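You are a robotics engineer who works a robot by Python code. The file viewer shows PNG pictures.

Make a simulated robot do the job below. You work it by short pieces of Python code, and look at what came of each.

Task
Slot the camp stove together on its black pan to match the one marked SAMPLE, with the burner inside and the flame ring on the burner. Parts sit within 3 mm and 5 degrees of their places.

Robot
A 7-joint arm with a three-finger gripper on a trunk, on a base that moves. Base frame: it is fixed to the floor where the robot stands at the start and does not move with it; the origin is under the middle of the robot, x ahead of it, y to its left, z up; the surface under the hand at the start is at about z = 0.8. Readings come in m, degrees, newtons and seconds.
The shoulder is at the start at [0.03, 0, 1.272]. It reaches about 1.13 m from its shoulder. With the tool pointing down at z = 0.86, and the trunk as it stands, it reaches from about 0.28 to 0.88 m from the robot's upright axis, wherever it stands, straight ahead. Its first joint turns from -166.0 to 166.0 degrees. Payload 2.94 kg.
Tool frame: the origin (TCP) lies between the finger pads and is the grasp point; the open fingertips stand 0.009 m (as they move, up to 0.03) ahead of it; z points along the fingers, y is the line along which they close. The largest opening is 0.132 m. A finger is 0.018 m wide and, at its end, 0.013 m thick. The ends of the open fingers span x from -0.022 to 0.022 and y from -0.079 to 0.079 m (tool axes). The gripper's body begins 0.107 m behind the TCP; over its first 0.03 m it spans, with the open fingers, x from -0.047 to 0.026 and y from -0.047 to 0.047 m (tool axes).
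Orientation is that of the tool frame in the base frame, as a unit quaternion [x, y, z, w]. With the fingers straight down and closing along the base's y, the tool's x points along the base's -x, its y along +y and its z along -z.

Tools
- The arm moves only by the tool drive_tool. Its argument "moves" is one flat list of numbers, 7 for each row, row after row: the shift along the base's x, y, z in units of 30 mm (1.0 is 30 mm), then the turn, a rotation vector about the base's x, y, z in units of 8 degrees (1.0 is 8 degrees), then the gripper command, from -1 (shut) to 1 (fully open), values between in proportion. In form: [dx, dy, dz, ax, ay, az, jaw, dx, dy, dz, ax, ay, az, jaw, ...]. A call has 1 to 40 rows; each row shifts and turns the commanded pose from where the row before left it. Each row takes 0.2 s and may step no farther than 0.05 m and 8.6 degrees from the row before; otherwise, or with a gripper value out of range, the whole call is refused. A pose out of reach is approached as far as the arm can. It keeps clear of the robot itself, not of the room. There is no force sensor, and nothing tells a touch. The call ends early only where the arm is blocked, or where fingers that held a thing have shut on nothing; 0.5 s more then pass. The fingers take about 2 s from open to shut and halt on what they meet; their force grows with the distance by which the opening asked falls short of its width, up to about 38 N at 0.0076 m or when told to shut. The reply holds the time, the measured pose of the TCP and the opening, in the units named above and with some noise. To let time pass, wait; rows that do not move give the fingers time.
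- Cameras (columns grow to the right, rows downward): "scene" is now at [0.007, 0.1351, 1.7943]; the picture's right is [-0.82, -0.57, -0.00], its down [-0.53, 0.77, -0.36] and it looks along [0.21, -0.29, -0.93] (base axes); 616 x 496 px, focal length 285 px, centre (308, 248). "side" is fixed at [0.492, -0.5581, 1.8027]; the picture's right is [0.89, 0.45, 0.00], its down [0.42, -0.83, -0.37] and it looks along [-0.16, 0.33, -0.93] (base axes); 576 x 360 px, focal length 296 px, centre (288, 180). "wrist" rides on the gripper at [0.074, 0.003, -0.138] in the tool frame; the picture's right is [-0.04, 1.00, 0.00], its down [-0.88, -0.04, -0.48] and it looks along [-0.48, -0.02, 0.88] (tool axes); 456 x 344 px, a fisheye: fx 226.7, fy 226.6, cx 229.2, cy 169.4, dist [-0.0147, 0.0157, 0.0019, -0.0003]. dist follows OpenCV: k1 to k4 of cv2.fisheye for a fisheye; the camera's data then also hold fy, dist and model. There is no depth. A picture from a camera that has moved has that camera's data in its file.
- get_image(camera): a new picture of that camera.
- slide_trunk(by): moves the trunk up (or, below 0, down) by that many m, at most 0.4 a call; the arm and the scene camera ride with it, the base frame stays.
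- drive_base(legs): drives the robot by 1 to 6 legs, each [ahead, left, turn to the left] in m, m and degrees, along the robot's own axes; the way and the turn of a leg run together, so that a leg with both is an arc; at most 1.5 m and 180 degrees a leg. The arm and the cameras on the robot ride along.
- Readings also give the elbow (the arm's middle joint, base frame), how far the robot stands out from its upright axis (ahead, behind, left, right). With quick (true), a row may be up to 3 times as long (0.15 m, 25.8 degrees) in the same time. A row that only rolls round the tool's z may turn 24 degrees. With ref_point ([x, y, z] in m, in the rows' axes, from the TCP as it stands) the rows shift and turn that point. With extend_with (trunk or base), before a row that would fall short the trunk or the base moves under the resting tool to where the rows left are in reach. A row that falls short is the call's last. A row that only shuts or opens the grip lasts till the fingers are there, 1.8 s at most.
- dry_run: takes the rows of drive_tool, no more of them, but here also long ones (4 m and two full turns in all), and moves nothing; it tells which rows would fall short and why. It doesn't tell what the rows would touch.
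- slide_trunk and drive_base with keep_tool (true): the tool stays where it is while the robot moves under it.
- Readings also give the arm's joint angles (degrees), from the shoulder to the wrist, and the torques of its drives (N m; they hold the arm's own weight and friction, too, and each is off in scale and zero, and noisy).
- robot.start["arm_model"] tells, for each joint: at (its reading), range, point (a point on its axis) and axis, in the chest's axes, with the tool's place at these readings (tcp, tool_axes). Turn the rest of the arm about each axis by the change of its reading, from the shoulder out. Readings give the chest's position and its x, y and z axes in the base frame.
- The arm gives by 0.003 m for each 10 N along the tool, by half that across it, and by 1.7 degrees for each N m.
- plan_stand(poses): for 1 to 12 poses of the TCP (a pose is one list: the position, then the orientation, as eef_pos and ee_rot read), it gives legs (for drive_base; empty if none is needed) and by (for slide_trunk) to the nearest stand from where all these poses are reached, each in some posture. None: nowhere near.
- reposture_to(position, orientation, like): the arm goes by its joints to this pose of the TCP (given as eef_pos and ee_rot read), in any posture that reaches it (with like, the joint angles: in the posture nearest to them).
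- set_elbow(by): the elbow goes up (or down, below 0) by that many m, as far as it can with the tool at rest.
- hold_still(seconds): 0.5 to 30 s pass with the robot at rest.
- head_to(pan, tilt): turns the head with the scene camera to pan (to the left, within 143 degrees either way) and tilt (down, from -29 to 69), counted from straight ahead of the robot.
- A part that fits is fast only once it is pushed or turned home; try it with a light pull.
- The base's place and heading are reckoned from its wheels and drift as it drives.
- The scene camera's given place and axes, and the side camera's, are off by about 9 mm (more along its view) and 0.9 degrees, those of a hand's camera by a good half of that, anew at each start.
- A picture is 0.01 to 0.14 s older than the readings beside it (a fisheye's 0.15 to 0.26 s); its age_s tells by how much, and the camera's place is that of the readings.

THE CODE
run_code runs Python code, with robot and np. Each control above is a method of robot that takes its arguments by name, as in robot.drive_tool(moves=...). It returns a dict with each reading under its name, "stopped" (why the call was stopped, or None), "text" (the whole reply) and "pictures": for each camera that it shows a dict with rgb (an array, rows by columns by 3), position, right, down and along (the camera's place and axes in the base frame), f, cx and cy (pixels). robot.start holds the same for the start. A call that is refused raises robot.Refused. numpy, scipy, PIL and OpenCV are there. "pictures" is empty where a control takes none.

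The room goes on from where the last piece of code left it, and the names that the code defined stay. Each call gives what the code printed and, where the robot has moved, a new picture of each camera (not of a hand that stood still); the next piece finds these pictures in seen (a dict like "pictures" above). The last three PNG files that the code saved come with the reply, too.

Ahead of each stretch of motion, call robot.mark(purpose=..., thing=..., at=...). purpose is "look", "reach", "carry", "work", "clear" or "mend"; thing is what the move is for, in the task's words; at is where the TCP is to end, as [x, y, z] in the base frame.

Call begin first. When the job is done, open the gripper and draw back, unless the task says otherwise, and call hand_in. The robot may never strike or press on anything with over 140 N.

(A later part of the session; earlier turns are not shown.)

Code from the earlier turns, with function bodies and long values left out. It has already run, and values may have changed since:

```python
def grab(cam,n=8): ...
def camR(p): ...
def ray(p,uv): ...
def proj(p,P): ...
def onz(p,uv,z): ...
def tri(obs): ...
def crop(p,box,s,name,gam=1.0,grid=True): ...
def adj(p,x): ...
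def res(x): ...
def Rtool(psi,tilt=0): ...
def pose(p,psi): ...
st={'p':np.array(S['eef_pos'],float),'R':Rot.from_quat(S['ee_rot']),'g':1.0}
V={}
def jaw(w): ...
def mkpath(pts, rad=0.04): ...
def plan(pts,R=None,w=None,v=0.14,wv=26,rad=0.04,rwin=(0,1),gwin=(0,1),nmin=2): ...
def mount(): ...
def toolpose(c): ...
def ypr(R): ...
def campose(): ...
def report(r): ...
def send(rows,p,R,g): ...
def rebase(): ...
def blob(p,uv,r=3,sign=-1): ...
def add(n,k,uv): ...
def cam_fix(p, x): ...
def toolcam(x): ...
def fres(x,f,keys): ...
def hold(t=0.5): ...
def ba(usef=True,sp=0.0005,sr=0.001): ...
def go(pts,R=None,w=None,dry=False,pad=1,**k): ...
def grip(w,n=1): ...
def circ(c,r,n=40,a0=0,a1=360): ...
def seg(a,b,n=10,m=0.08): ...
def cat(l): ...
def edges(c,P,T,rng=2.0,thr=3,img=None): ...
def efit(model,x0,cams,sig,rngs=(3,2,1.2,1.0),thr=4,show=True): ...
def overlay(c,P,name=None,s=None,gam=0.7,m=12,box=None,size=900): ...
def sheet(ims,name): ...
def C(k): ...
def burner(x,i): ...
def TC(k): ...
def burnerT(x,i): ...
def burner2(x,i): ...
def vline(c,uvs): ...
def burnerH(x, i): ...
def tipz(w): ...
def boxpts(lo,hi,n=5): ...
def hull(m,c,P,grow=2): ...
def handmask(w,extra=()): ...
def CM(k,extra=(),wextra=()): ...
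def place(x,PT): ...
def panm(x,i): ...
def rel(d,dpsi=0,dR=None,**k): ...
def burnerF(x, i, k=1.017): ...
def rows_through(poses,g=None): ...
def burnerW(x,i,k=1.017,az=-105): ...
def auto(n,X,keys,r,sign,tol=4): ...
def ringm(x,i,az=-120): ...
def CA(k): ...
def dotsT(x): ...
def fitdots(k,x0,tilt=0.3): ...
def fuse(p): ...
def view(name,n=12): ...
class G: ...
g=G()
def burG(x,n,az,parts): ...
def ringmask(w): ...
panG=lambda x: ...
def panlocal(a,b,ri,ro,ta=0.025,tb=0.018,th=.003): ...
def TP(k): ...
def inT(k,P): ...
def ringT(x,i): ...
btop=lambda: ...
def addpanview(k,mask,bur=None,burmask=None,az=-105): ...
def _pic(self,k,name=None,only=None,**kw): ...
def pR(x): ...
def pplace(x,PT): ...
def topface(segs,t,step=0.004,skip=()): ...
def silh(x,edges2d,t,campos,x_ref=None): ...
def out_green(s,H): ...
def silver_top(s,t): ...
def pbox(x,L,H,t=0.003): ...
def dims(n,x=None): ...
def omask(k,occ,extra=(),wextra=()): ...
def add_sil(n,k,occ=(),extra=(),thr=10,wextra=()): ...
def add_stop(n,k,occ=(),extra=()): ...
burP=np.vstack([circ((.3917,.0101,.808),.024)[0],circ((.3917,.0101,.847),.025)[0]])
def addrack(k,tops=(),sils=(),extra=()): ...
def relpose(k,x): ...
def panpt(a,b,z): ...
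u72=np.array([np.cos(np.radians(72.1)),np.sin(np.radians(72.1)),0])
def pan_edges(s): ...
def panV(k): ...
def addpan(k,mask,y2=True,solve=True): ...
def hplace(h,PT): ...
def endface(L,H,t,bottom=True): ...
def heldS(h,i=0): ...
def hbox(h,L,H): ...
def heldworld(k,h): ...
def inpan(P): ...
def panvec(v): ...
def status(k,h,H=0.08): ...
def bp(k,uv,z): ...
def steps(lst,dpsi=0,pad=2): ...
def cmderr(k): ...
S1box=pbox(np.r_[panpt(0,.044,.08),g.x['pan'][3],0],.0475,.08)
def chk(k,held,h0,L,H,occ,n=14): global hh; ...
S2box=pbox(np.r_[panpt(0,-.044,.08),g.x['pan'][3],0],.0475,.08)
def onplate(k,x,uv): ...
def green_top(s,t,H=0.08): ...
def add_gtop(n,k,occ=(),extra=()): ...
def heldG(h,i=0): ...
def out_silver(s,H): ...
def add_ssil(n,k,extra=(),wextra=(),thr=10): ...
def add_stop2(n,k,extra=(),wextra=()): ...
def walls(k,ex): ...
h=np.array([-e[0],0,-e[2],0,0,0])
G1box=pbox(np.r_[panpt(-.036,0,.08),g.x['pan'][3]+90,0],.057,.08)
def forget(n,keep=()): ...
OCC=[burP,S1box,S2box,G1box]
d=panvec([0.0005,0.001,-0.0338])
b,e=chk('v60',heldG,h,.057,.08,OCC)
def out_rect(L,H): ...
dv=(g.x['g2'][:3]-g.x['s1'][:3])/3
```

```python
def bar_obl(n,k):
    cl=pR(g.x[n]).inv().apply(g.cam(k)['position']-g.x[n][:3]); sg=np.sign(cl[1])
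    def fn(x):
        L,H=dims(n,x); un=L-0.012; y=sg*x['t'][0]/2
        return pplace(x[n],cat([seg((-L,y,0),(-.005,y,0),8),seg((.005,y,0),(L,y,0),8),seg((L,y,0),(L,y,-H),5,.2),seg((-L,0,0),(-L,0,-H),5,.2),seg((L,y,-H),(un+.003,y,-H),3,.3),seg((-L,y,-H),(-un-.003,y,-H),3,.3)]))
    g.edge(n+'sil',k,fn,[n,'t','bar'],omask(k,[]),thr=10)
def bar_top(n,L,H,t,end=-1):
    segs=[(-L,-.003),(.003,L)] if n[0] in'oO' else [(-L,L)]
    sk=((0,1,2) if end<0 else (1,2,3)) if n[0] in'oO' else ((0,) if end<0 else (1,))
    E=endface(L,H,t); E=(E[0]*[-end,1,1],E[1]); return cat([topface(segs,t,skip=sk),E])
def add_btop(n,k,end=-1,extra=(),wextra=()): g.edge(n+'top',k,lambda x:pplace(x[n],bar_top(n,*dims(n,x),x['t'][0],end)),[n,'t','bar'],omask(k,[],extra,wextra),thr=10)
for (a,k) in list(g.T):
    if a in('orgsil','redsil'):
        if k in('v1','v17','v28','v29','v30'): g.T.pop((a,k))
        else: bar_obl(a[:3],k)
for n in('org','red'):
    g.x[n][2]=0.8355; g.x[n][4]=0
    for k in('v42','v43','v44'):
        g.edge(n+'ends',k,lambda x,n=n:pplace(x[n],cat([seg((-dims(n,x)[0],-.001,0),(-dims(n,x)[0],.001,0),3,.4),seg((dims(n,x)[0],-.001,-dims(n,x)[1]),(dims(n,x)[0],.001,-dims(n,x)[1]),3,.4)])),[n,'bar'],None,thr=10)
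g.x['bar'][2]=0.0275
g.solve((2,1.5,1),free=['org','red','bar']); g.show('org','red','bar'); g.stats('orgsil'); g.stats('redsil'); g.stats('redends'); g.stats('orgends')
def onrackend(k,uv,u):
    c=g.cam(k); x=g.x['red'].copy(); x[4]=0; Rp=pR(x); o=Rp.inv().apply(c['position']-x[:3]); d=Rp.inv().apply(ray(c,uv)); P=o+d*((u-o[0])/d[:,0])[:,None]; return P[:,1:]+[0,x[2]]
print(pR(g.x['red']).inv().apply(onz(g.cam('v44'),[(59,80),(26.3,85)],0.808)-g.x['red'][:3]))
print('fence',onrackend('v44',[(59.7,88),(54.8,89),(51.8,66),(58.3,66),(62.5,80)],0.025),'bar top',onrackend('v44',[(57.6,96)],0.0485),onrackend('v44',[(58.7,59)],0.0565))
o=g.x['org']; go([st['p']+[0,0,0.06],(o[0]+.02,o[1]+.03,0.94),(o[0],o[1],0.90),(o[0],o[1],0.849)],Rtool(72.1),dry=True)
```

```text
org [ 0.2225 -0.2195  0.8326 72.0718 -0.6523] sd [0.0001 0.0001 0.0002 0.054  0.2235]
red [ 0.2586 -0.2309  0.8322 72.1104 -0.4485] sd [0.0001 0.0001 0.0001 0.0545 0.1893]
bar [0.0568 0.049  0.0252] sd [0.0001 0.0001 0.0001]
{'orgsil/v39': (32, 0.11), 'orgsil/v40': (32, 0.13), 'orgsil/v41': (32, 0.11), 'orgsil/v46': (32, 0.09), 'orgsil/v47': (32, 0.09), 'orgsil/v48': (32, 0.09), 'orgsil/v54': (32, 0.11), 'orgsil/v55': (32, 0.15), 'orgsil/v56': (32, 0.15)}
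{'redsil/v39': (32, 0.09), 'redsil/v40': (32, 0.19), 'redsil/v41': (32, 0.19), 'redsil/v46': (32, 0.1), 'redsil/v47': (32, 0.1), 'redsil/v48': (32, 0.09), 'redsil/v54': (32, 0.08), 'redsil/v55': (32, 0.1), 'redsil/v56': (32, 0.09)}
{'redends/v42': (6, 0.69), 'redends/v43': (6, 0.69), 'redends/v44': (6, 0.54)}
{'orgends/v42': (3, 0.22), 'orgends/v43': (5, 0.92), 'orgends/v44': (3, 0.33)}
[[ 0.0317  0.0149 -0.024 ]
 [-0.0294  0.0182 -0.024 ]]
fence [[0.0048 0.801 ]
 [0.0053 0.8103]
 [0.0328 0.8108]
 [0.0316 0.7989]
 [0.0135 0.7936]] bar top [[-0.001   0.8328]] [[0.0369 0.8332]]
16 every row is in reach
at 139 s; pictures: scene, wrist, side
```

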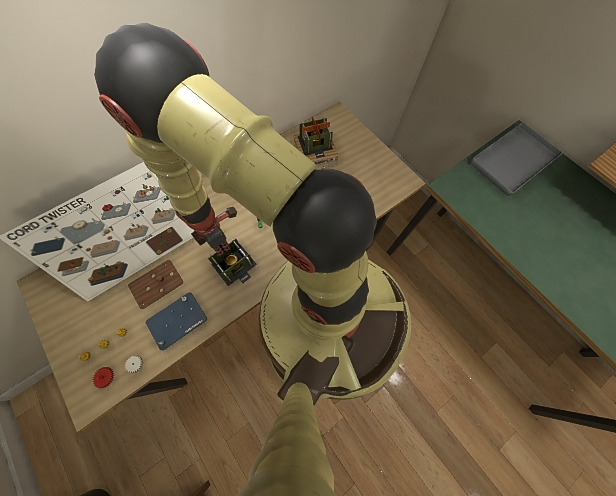

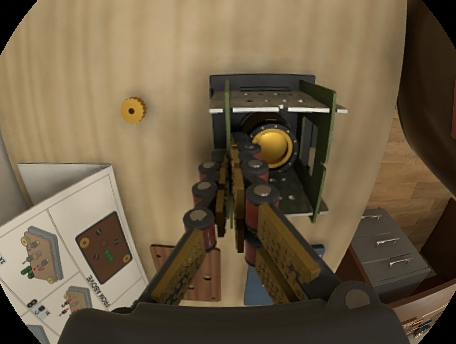

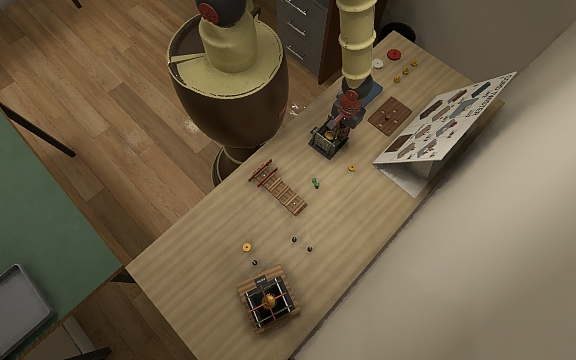

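```python
robot.mark(purpose='clear',thing='green back wall',at=[float(a) for a in st['p']+[0,0,0.042]])
grip(0.016)
rel([0,0,0.042],v=0.06,pad=2)
view('v61',12)
robot.mark(purpose='reach',thing='orange cross bar',at=[float(o[0]),float(o[1]),0.8497])
OR=np.array([0.0005,0.0005,0])
go([st['p']+[-0.012,-0.016,0.012],(o[0]+.01,o[1]+.012,0.925),np.r_[o[:2],0.872]-OR],Rtool(72.05),v=0.13,rwin=(0.05,0.9),pad=2,rad=0.03)
view('v62',12); add_btop('org','v62'); addrack('v62',[],[('red',[])]); e,_=relpose('v62',g.x['org']); print(e,_); cmderr('v62')
g.pic('v62','a.png',size=1000,gam=.8,m=25); crop(V['v61'],(190,55,340,215),7,'b.png',.55);
```

```text
t 139.7 stop None eef [0.4282, 0.002, 0.8877] tool [0.4275 0.0013 0.8881] [75.51 -0.03  0.27] err mm [0.9 0.7 0.2] rot err [0.1  0.26 0.03] w 0.0161 chest [0.0046, 0.002, 1.2675]
   q [-0.1, 9.9, 53.7, 102.9, 0.3, 13.5, -75.7] tau [0.45, -19.21, -17.64, -4.12, -0.1, 0.06, -0.16]
t 141.0 stop None eef [0.4273, 0.0018, 0.9299] tool [0.4279 0.002  0.9305] [75.44  0.08  0.06] err mm [1.3 1.4 0.7] rot err [-0.06  0.08 -0.03] w 0.0161 chest [0.0044, 0.0019, 1.2675]
   q [-0.1, 5.0, 51.2, 106.2, 0.0, 17.5, -75.4] tau [0.53, -18.49, -17.67, -4.64, -0.14, 0.14, -0.13]
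t 144.8 stop None eef [0.2221, -0.2184, 0.8729] tool [ 0.2235 -0.2192  0.8733] [71.8  -0.06 -0.11] err mm [1.5 0.8 1.3] rot err [ 0.02 -0.12 -0.25] w 0.0161 chest [0.0033, -0.0018, 1.2664]
   q [48.9, 2.5, 61.3, 113.6, 2.4, 2.3, -123.3] tau [0.55, -15.36, -15.02, -1.71, 0.07, 0.06, -0.18]
d [-0.7 -1.8  0.1 -0.8  0.3 -0.4]
{'orgtop/v62': (38, 0.3), 'redsil/v62': (14, 0.25)}
[-0.0013 -0.      0.0404] [-0.24  0.02 -0.06]
true-cmd (pan axes, mm) [ 0.22 -0.69  1.08]
at 145 s; pictures: scene, wrist, side, a.png, b.png
```

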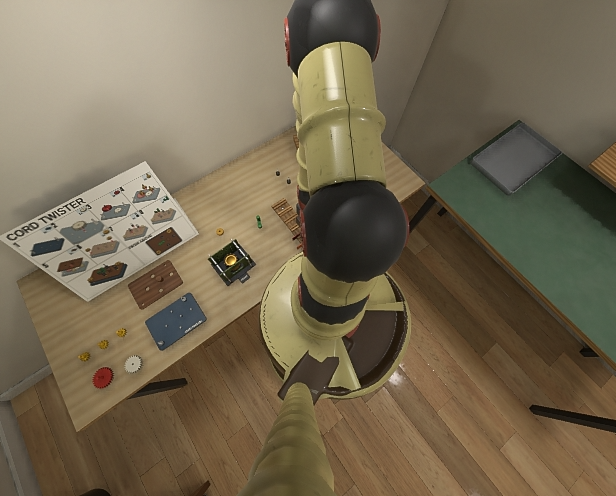

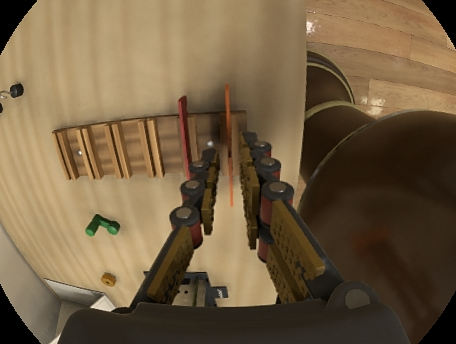

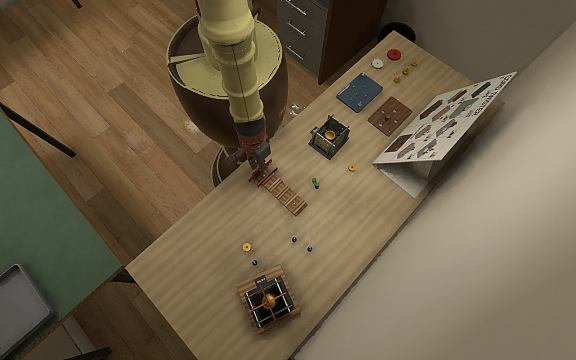

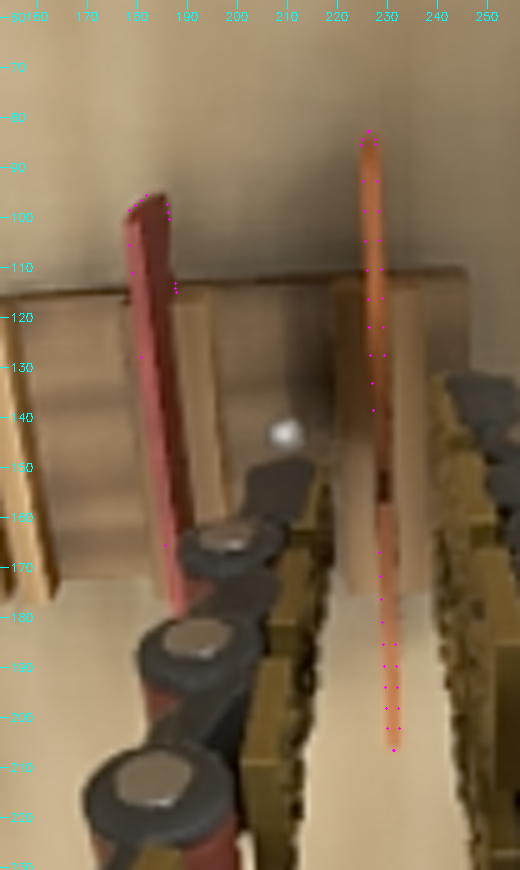

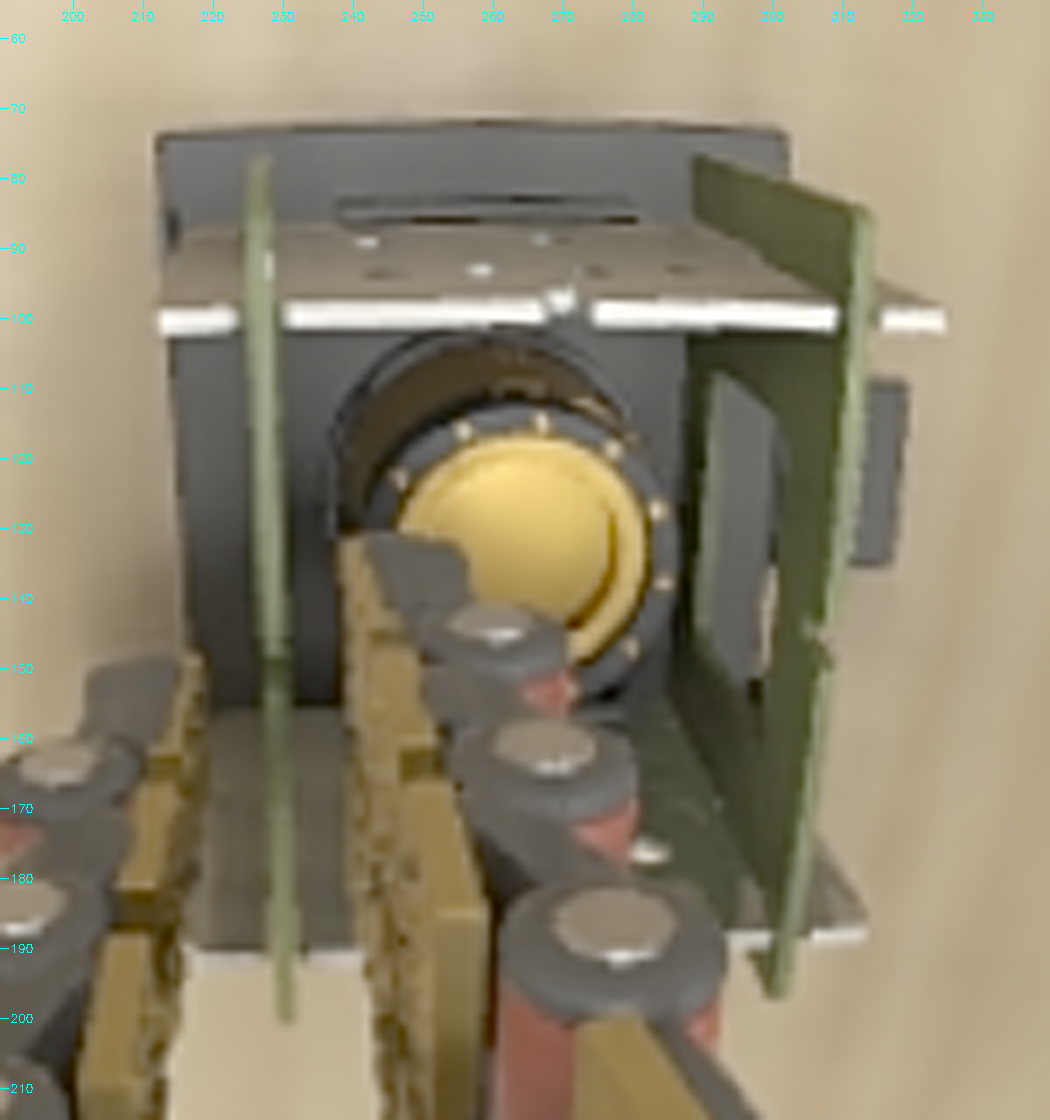

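```python
go([np.r_[o[:2],0.8497]-OR],Rtool(72.1),v=0.035,pad=2)
view('v63',12); add_btop('org','v63'); addrack('v63',[],[('red',[])]); e,_=relpose('v63',g.x['org']); print(e,_); cmderr('v63')
def heldO(h,i=0): return hplace(h,bar_top('o',*dims('org'),0.0025))
h=np.array([-e[0],e[1],-e[2],0,0,0]); hh=efit(heldO,h,[TC('v63')],[.001,.001,.0005,1,1,0.2],rngs=(1.5,1),thr=12)
g.pic('v63','a.png',size=1000,gam=.8,m=25);
```

```text
t 146.0 stop None eef [0.2232, -0.2184, 0.85] tool [ 0.2237 -0.219   0.8503] [71.96  0.01 -0.04] err mm [1.7 1.  0.6] rot err [-0.02 -0.04 -0.14] w 0.0161 chest [0.0034, -0.0019, 1.2664]
   q [48.8, 4.2, 65.0, 109.8, 3.6, 0.9, -124.4] tau [1.0, -16.23, -14.71, -0.61, 0.04, -0.02, -0.21]
d [-0.9  0.   0.1  0.4  0.6 -1.1]
{'orgtop/v63': (46, 0.34), 'redsil/v63': (11, 0.15)}
[ 0.0009 -0.0002  0.0177] [-0.18  0.    0.08]
true-cmd (pan axes, mm) [0.23 1.5  0.6 ]
fit [-0.0001 -0.0002 -0.019   0.3268 -0.457   0.0372] 
  sd [0.0003 0.0001 0.0005 0.0781 0.4846 0.2043] n [48] med px 0.14
at 146 s; pictures: scene, wrist, side, a.png
```

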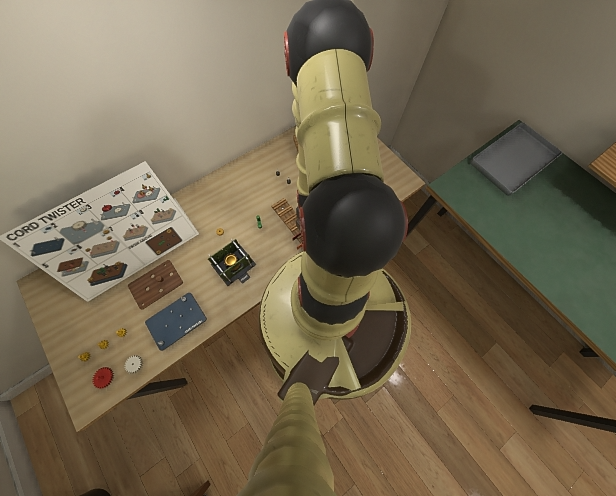

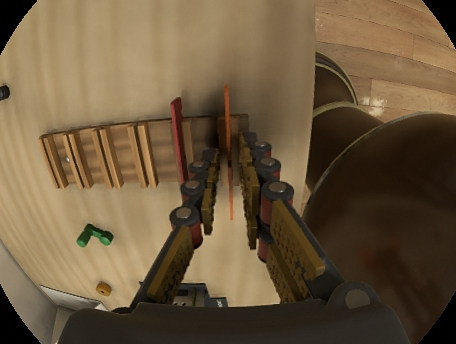

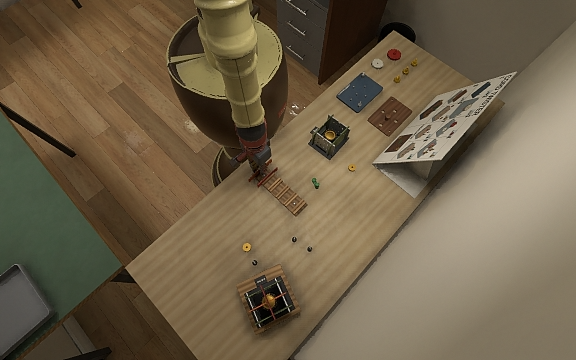

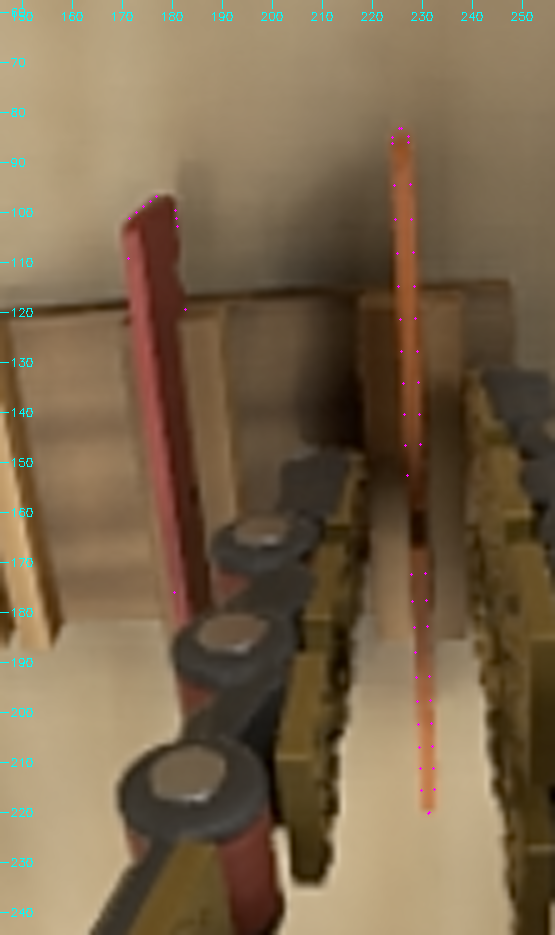

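```python
grip(0.0,2); view('v64',10)
g.x['bar'][0]=0.0564
h=np.array([-0.0004,0,-0.0178,0,0,0]); hh=efit(heldO,h,[TC('v64')],[.001,.001,.0005,1,1,0.2],rngs=(1.5,1),thr=12); h[[0,2]]=hh[[0,2]]
G2box=pbox(np.r_[panpt(.036,0,.08),g.x['pan'][3]+90,0],.057,.08); OCC=[burP,S1box,S2box,G1box,G2box]
addpan('v61',omask('v61',[],[],OCC))
for n in('S1','S2','G1'): forget(n)
g.par('G2',np.r_[panpt(.036,0,.08),g.x['pan'][3]+89.6,0],[.001,.001,.001,1,1]); add_gtop('G2','v61'); add_sil('G1','v61',wextra=[S2box])
for n in('S1','S2'): add_stop2(n,'v61')
g.solve((1.5,1),free=['S1','S2','G1','G2','d_v61'])
def showparts(*ns):
    for n in ns: print(n,np.round(inpan(g.x[n][:3])*1000,2),np.round(g.x[n][3:]-np.r_[g.x['pan'][3],np.zeros(len(g.x[n])-4)],2))
showparts('S1','S2','G1','G2'); cmderr('v61')
OFF=np.array([0.5,1.2,-0.4])/1000
Rs=Rtool(g.x['pan'][3]+90-0.4); tg=panpt(-0.0001,0.0001,0.095)-Rs.apply([-h[0],0,-h[2]])-panvec(OFF); print(tg)
robot.mark(purpose='carry',thing='orange cross bar',at=[float(a) for a in tg])
pts=[st['p']+[0,0,0.06],tg+[-0.05,-0.08,0.04],tg+[0,0,0.04],tg+[0,0,0.018]]
go(pts,Rs,v=0.10,rwin=(0.3,0.9),pad=2,rad=0.03)
LO,HB=dims('org'); b,e=chk('v65',heldO,h,LO,HB,OCC)
g.pic('v65','a.png',size=1100,gam=.55,m=50);
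```

```text
t 147.4 stop None eef [0.2235, -0.2185, 0.8495] tool [ 0.2241 -0.2192  0.8499] [71.9  -0.04  0.12] err mm [2.1 0.8 0.2] rot err [ 0.07  0.1  -0.2 ] w 0.0024 chest [0.0034, -0.0019, 1.2664]
   q [48.7, 4.5, 64.7, 109.8, 3.5, 0.8, -124.2] tau [0.76, -15.66, -15.33, -1.1, -0.03, -0.01, -0.17]
fit [-0.001  -0.0001 -0.0176  0.0095  0.4061  0.0158] 
  sd [0.0002 0.0001 0.0003 0.0979 0.5564 0.1958] n [42] med px 0.19
d [-0.5 -0.6 -0.8 -0.6  0.3 -0.6]
{'pan/v61': (45, 0.18)}
S1 [ 0.32 43.94 80.48] [-0.35 -1.14]
S2 [ -0.08 -43.55  80.51] [-0.06  0.09]
G1 [-35.89   0.42  81.13] [89.31  0.05]
G2 [36.09 -0.03 80.34] [89.7  -0.02]
true-cmd (pan axes, mm) [ 0.19  0.68 -0.5 ]
[0.3918 0.0102 0.916 ]
t 152.3 stop None eef [0.3917, 0.0124, 0.934] tool [0.3927 0.0129 0.9342] [75.3   0.07  0.05] err mm [1.  2.6 0.2] rot err [-0.06  0.07 -0.11] w 0.0024 chest [0.0035, 0.0006, 1.2676]
   q [-1.8, 1.5, 51.8, 111.4, -0.2, 15.2, -73.3] tau [1.27, -16.8, -17.58, -4.79, -0.1, 0.1, -0.16]
fit [-0.0015  0.     -0.0176  0.2031  0.6596 -0.3235] 
  sd [0.0003 0.0001 0.0001 0.0975 0.5816 0.4612] n [47] med px 0.19
d [-0.1  0.2 -0.2  0.1  0.1 -0.2]
{'pan/v65': (47, 0.19)}
true-cmd (pan axes, mm) [-0.28  2.56 -0.11]
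in pan (mm): top [ -0.95   0.91 113.32] bottom [-1.27  1.   88.07] yaw,lean,pitch [89.74  0.72 -0.18]
at 152 s; pictures: scene, wrist, side, a.png
```

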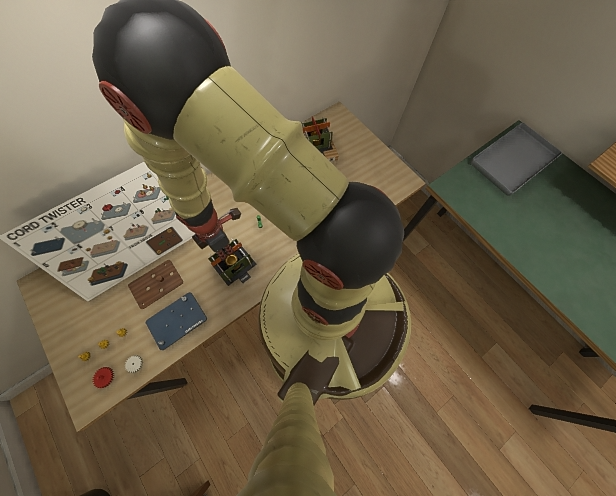

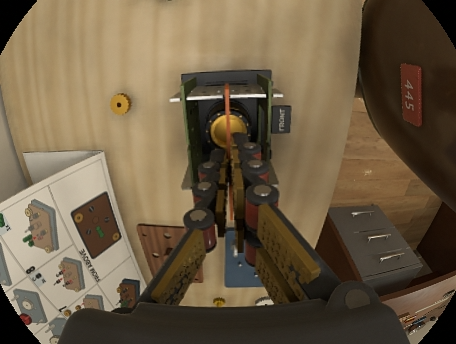

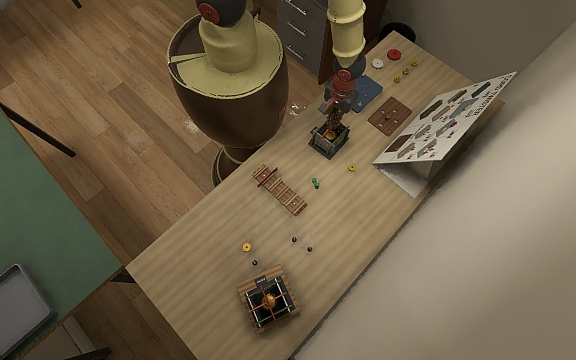

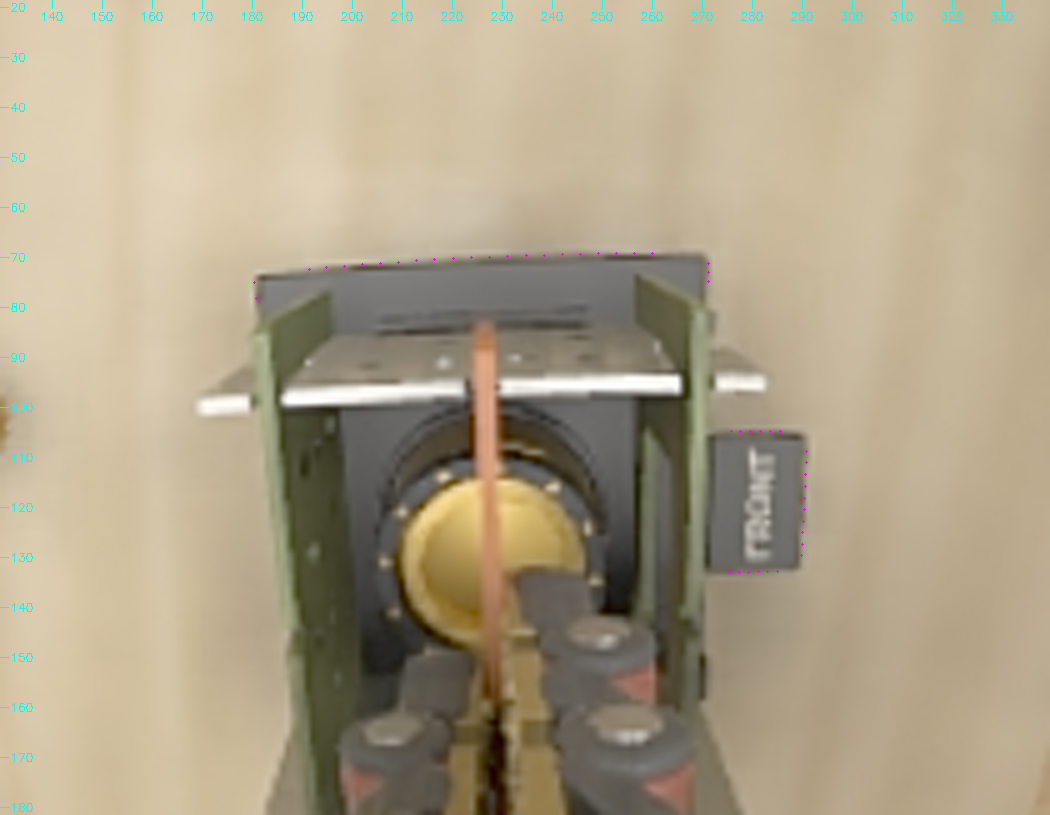

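```python
def chk2(k,held,h0,L,H,extraocc=(),sg=[.0005,.001,.0001,1,0.3,0.3]):
    global hh
    view(k,14); hh=efit(held,h0,[TC(k)],sg,rngs=(1.5,1),thr=12); ex=[hbox(hh,L,H)]
    addpan(k,omask(k,[],ex,OCC+list(extraocc)),solve=False); g.solve((3,1.5),free=['d_'+k])
    for n in('S1','S2'): add_stop2(n,k,ex,extraocc)
    g.solve((1.5,1),free=['d_'+k]); g.stats(k); cmderr(k); return status(k,hh,H)
steps([(0.6,0,-1),(0.9,0,-3.5),(0.9,0,-6.5),(0.9,0,-9)])
b,e=chk2('v66',heldO,h,LO,HB); g.pic('v66','a.png',size=1000,gam=.55,m=20);
```

```text
t 153.6 stop None eef [0.3935, 0.0106, 0.9263] tool [0.3939 0.0108 0.9258] [75.42  0.22  0.07] err mm [1.2 0.8 0.8] rot err [-0.19  0.12  0.  ] w 0.0024 chest [0.0037, 0.0007, 1.2676]
   q [-1.7, 2.7, 52.4, 110.5, -0.3, 14.2, -73.4] tau [0.73, -17.88, -17.08, -3.78, -0.07, 0.08, -0.15]
fit [-0.0011  0.     -0.0176  0.0589  0.1899  0.0172] 
  sd [0.0002 0.0001 0.0001 0.0919 0.3353 0.259 ] n [42] med px 0.17
{'pan/v66': (47, 0.12), 'S1top/v66': (3, 0.34), 'S2top/v66': (43, 0.18)}
true-cmd (pan axes, mm) [ 0.78  2.06 -0.03]
in pan (mm): top [  1.04   0.86 104.38] bottom [ 0.93  0.74 79.13] yaw,lean,pitch [89.7   0.25  0.27]
at 154 s; pictures: scene, wrist, side, a.png
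```

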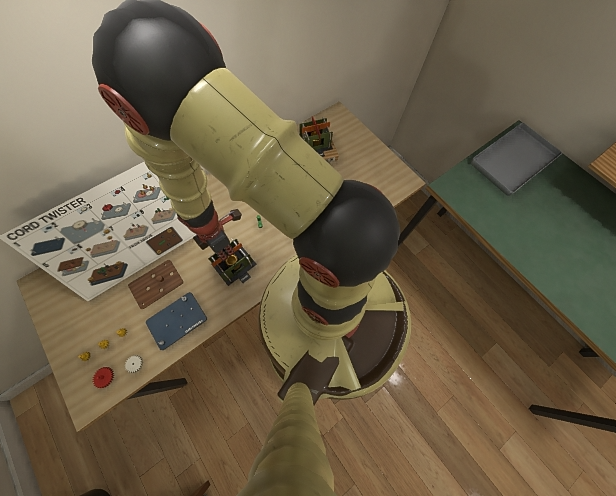

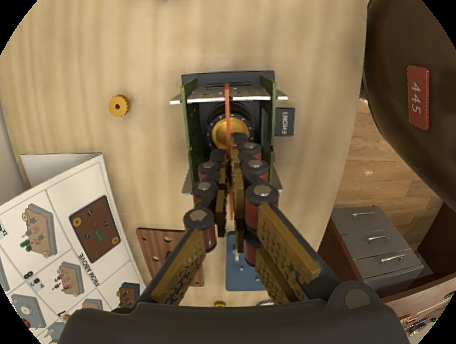

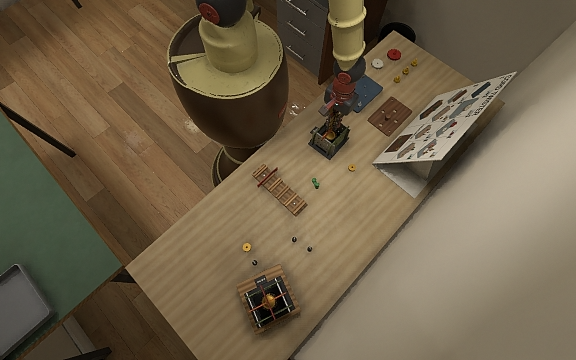

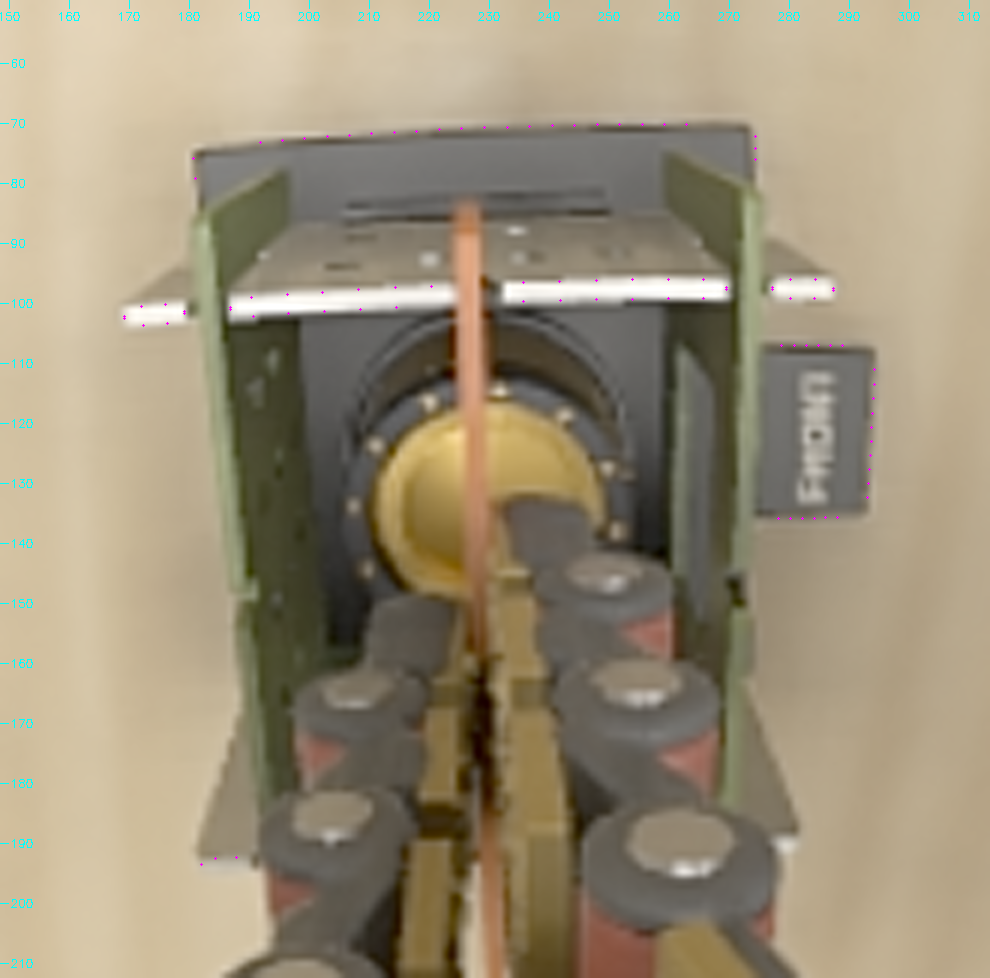

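```python
steps([(-0.6,-0.4,-0.3),(-0.7,-0.5,-2),(-0.7,-0.5,-4.5),(-0.7,-0.5,-7),(-0.7,-0.5,-9),(-0.7,-0.5,-10.3)])
b,e=chk2('v67',heldO,h,LO,HB,sg=[.0005,.001,.0005,1,1,1]); g.pic('v67','a.png',size=1000,gam=.55,m=20);
```

```text
t 155.3 stop None eef [0.3928, 0.0112, 0.9162] tool [0.3936 0.0107 0.9156] [75.41  0.16  0.14] err mm [1.8 1.  0.9] rot err [-0.12  0.18 -0.01] w 0.0024 chest [0.0037, 0.0007, 1.2676]
   q [-1.7, 3.8, 53.2, 109.9, -0.3, 13.0, -73.4] tau [1.1, -18.27, -17.29, -3.55, 0.08, 0.0, -0.18]
fit [-0.0014 -0.     -0.0173  0.072   0.795  -0.035 ] 
  sd [0.0003 0.0001 0.0005 0.0985 0.565  0.6887] n [44] med px 0.21
{'pan/v67': (46, 0.18), 'S1top/v67': (8, 0.22), 'S2top/v67': (44, 0.18)}
true-cmd (pan axes, mm) [0.18 2.03 0.08]
in pan (mm): top [-0.25 -0.01 94.53] bottom [-0.64 -0.08 69.29] yaw,lean,pitch [89.7   0.89  0.18]
at 155 s; pictures: scene, wrist, side, a.png
```

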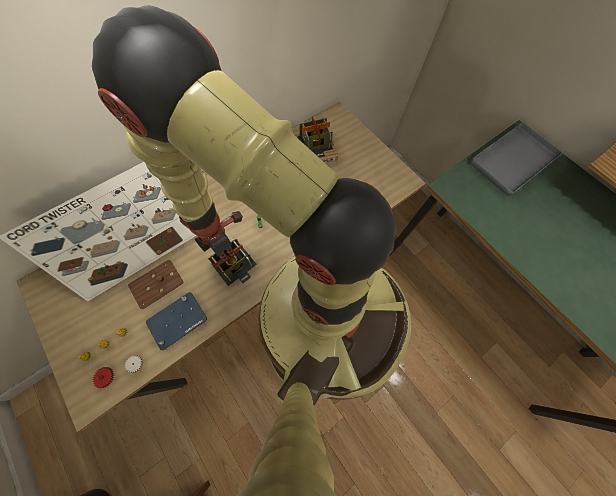

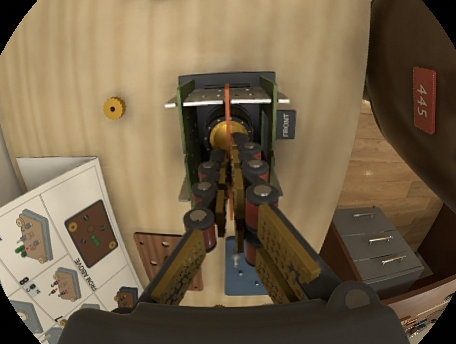

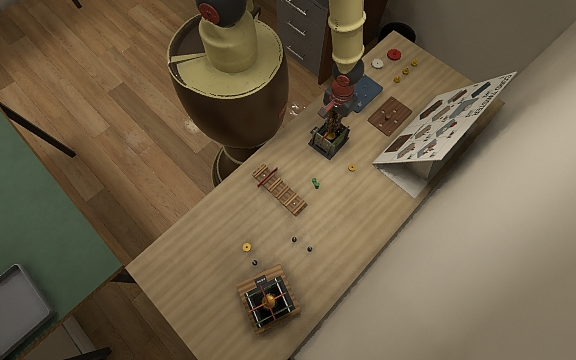

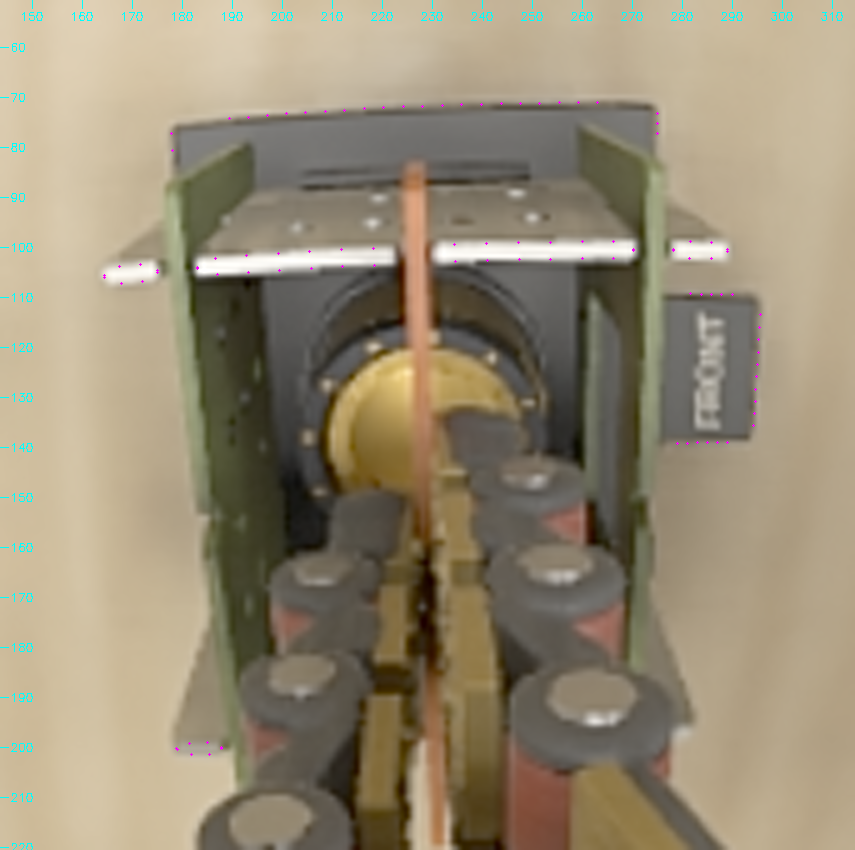

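```python
robot.mark(purpose='work',thing='orange cross bar',at=[float(a) for a in st['p']+[0,0,-0.0028]])
steps([(0,0,-1.4),(0,0,-2.8)])
b,e=chk2('v68',heldO,h,LO,HB,sg=[.0005,.001,.0005,1,1,1])
```

```text
t 156.2 stop None eef [0.3926, 0.0109, 0.9147] tool [0.3937 0.0105 0.9149] [75.38  0.05  0.07] err mm [1.9 0.8 2.9] rot err [-0.03  0.08 -0.03] w 0.0024 chest [0.0033, 0.0007, 1.2677]
   q [-1.5, 4.1, 53.3, 109.7, 0.3, 12.7, -74.1] tau [0.33, -16.65, -15.78, -3.54, -0.14, 0.21, -0.11]
fit [-0.0016 -0.     -0.0171 -0.0101  0.6253 -0.0741] 
  sd [0.0003 0.0001 0.0006 0.0963 0.5542 0.7993] n [43] med px 0.2
{'pan/v68': (47, 0.2), 'S1top/v68': (5, 0.6), 'S2top/v68': (44, 0.15)}
true-cmd (pan axes, mm) [1.1  1.88 1.45]
in pan (mm): top [ 0.71 -0.3  93.27] bottom [ 0.43 -0.23 68.02] yaw,lean,pitch [89.57  0.64 -0.16]
at 156 s; pictures: scene, wrist, side
```

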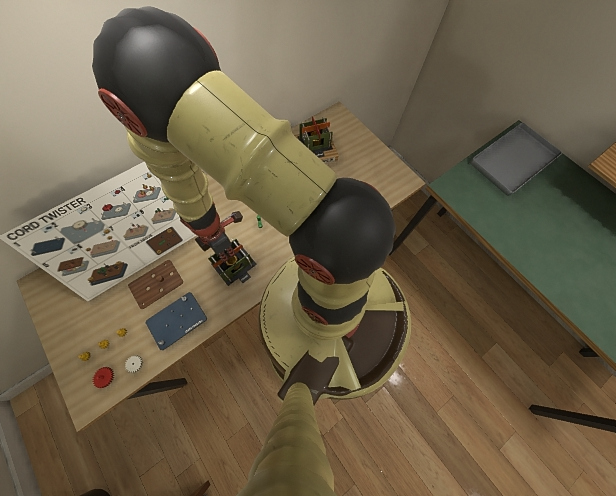

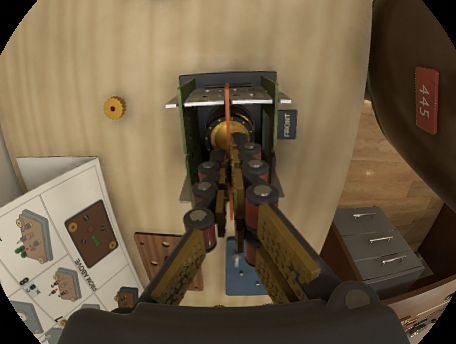

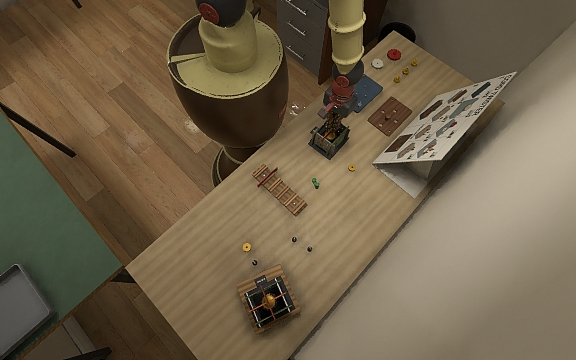

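```python
robot.mark(purpose='clear',thing='orange cross bar',at=[float(a) for a in st['p']+[0,0,0.028]])
grip(0.016)
rel([0,0,0.028],v=0.05,pad=2)
view('v69',12)
rd=g.x['red']; gp=np.r_[rd[:2],0.8508]+0.026*u72-OR
robot.mark(purpose='reach',thing='red cross bar',at=[float(a) for a in gp])
go([st['p']+[-0.012,-0.02,0.008],np.r_[gp[:2]+[.008,.014],0.93],np.r_[gp[:2],0.872]],Rtool(72.1),v=0.13,rwin=(0.05,0.9),pad=2,rad=0.03)
view('v70',12); add_btop('red','v70'); addrack('v70'); e,_=relpose('v70',g.x['red']); print(e,_); cmderr('v70')
def heldR(h,i=0): return hplace(h,bar_top('r',*dims('red'),0.0025))
g.x['bar'][1]=0.0485
if abs(e[1])<0.003:
    go([gp],Rtool(72.1),v=0.035,pad=2)
    view('v71',12); add_btop('red','v71'); addrack('v71'); e,_=relpose('v71',g.x['red']); print(e,_); cmderr('v71')
    h=np.array([-e[0],e[1],-e[2],0,0,0]); hh=efit(heldR,h,[TC('v71')],[.001,.001,.0005,1,1,0.2],rngs=(1.5,1),thr=12)
    g.pic('v71','a.png',size=900,gam=.8,m=35)
crop(V['v69'],(160,55,310,215),7,'b.png',.55);
```

```text
t 157.2 stop None eef [0.3928, 0.0112, 0.9119] tool [0.3924 0.0102 0.9133] [75.29  0.02  0.01] err mm [0.6 0.5 1.4] rot err [-0.02  0.02 -0.13] w 0.0164 chest [0.0037, 0.0007, 1.2676]
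   q [-1.6, 4.1, 53.4, 109.7, 0.0, 12.7, -73.9] tau [0.09, -18.23, -16.97, -3.73, -0.13, 0.14, -0.11]
t 158.3 stop None eef [0.3939, 0.0099, 0.9403] tool [0.3943 0.0101 0.9397] [75.43  0.01  0.03] err mm [ 2.4  0.4 -0.2] rot err [-0.    0.03  0.02] w 0.0164 chest [0.0036, 0.0007, 1.2676]
   q [-1.5, 0.8, 51.2, 111.9, 0.1, 15.9, -74.0] tau [0.55, -16.8, -16.8, -4.54, -0.11, 0.09, -0.11]
t 161.9 stop None eef [0.2669, -0.2059, 0.8723] tool [ 0.2669 -0.2061  0.8739] [71.99  0.03  0.03] err mm [0.9 0.6 1.9] rot err [-0.02  0.04 -0.11] w 0.0164 chest [0.0029, -0.0024, 1.2667]
   q [41.3, 5.4, 58.7, 111.8, 0.1, 4.0, -113.4] tau [0.91, -16.88, -15.82, -1.98, 0.11, 0.0, -0.21]
d [-1.2 -1.7  0.4 -0.9  0.4  0.9]
{'redtop/v70': (47, 0.3)}
[ 0.0241 -0.0004  0.0413] [-0.05  0.09  0.09]
true-cmd (pan axes, mm) [-0.12 -1.16  1.37]
t 163.1 stop None eef [0.267, -0.206, 0.8518] tool [ 0.2666 -0.2067  0.8495] [72.07  0.13  0.06] err mm [ 0.6  0.  -1.3] rot err [-0.11  0.09 -0.03] w 0.0164 chest [0.003, -0.0025, 1.2667]
   q [41.2, 8.3, 60.4, 109.4, 0.0, 1.8, -113.3] tau [0.16, -17.55, -15.09, -1.5, -0.08, -0.04, -0.1]
d [-0.4  0.8 -0.7  0.3  0.2 -0.3]
{'redtop/v71': (49, 0.18)}
[ 0.0266 -0.0004  0.018 ] [-0.07  0.07  0.12]
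true-cmd (pan axes, mm) [ 0.1   1.26 -0.7 ]
fit [-0.0266 -0.0003 -0.0178  0.2579 -0.2676  0.0305] 
  sd [0.0001 0.0001 0.0003 0.1249 1.0022 0.1959] n [45] med px 0.19
at 163 s; pictures: scene, wrist, side, a.png, b.png
```

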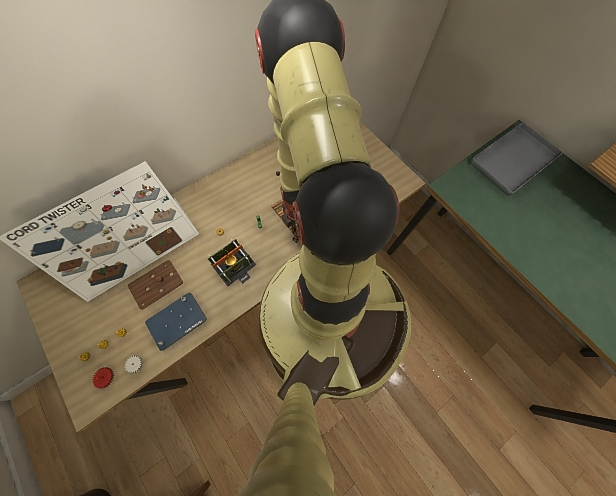

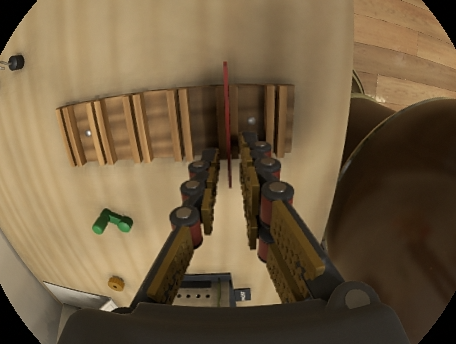

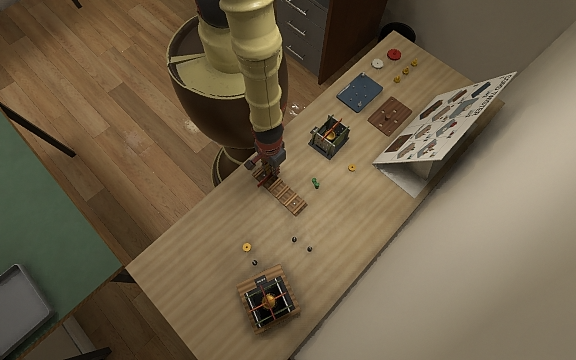

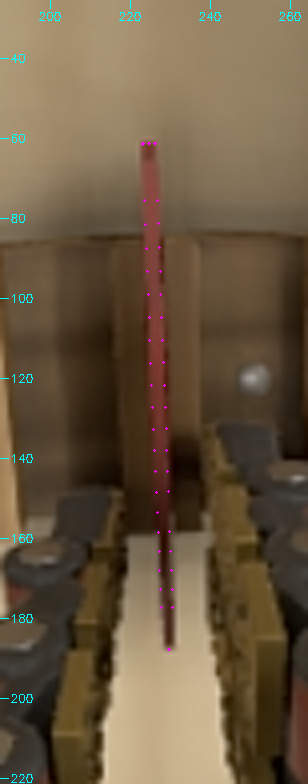

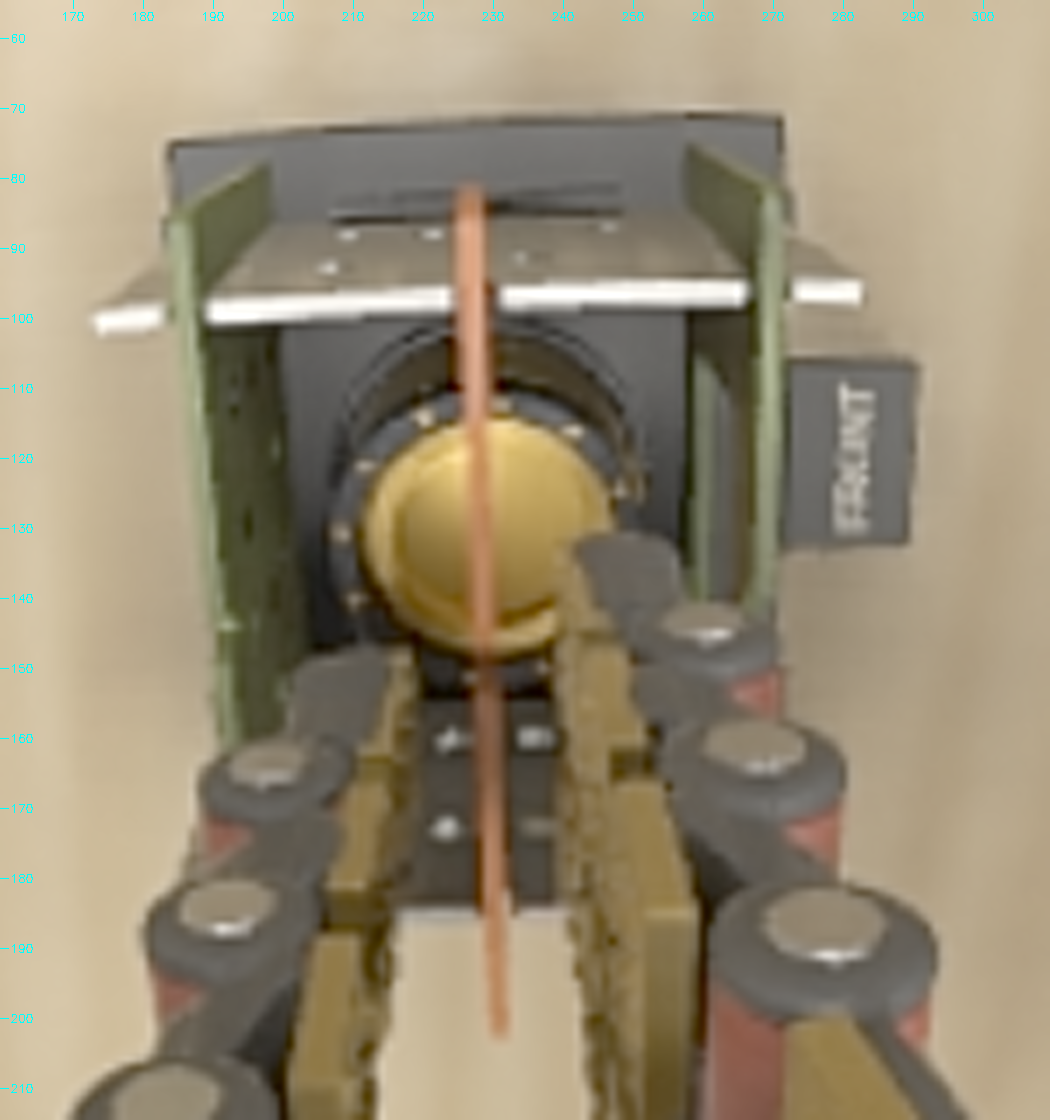

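```python
grip(0.0,2); view('v72',10)
h=np.array([-0.0266,0,-0.0178,0,0,0]); hh=efit(heldR,h,[TC('v72')],[.001,.001,.0005,1,1,0.2],rngs=(1.5,1),thr=12); h[[0,2]]=hh[[0,2]]
g.par('O',np.r_[panpt(0,0,.0935),g.x['pan'][3]+89.6,0],[.001,.001,.001,1,.5]); Obox=pbox(g.x['O'],*dims('org'))
addpan('v69',omask('v69',[],[],OCC+[Obox])); add_stop2('S2','v69',wextra=[Obox]); g.solve((1.5,1),free=['d_v69']); add_btop('O','v69'); g.solve((2,1),free=['O']); showparts('O')
OFF=np.array([0.8,1.4,-0.4])/1000
Rs=Rtool(g.x['pan'][3]-0.3); tg=panpt(0.0002,0.0001,0.0935)-Rs.apply([-h[0],0,-h[2]])-panvec(OFF); print(tg)
robot.mark(purpose='carry',thing='red cross bar',at=[float(a) for a in tg])
pts=[st['p']+[0,0,0.06],tg+[-0.06,-0.09,0.05],tg+[0,0,0.05],tg+[0,0,0.032]]
go(pts,Rs,v=0.10,rwin=(0.2,0.9),pad=2,rad=0.03)
LR,HB=dims('red'); b,e=chk2('v73',heldR,h,LR,HB,[Obox],sg=[.001,.001,.0005,1,.5,1])
g.pic('v73','a.png',size=1100,gam=.55,m=30);
```

```text
t 164.5 stop None eef [0.267, -0.2057, 0.8507] tool [ 0.2675 -0.207   0.8503] [71.97  0.03  0.19] err mm [ 1.5 -0.3 -0.5] rot err [ 0.03  0.19 -0.13] w 0.0025 chest [0.003, -0.0025, 1.2667]
   q [41.2, 8.5, 60.4, 109.3, -0.3, 1.9, -112.9] tau [0.51, -17.42, -15.7, -1.02, -0.06, 0.05, -0.19]
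fit [-0.0266 -0.0001 -0.0177  0.066   0.1485  0.0272] 
  sd [0.0001 0.0001 0.0003 0.1421 0.9675 0.1946] n [42] med px 0.15
d [-0.9  0.2  0.2  0.2  0.6  0. ]
{'pan/v69': (47, 0.11)}
O [ 0.66 -0.41 94.44] [89.64  0.14]
[0.4172 0.0024 0.9146]
t 169.8 stop None eef [0.4168, 0.0035, 0.9471] tool [0.4191 0.0038 0.9468] [-14.37   0.07  -0.12] err mm [1.9 1.4 0.3] rot err [-0.1   0.1   0.12] w 0.0025 chest [0.0041, 0.0014, 1.267]
   q [-0.4, 3.4, 48.7, 109.7, -0.1, 18.1, 14.8] tau [1.18, -18.25, -17.75, -5.44, 0.01, -0.1, -0.13]
fit [-0.0267 -0.0001 -0.0171 -0.0001  0.076   0.335 ] 
  sd [0.0002 0.0001 0.0005 0.1407 0.4934 0.6491] n [40] med px 0.17
{'pan/v73': (38, 0.12), 'S1top/v73': (35, 0.19), 'S2top/v73': (39, 0.18)}
true-cmd (pan axes, mm) [ 0.43  2.22 -0.02]
in pan (mm): top [ -0.23   0.69 126.47] bottom [ -0.38   0.66 101.23] yaw,lean,pitch [-0.13 -0.07  0.33]
at 170 s; pictures: scene, wrist, side, a.png
```

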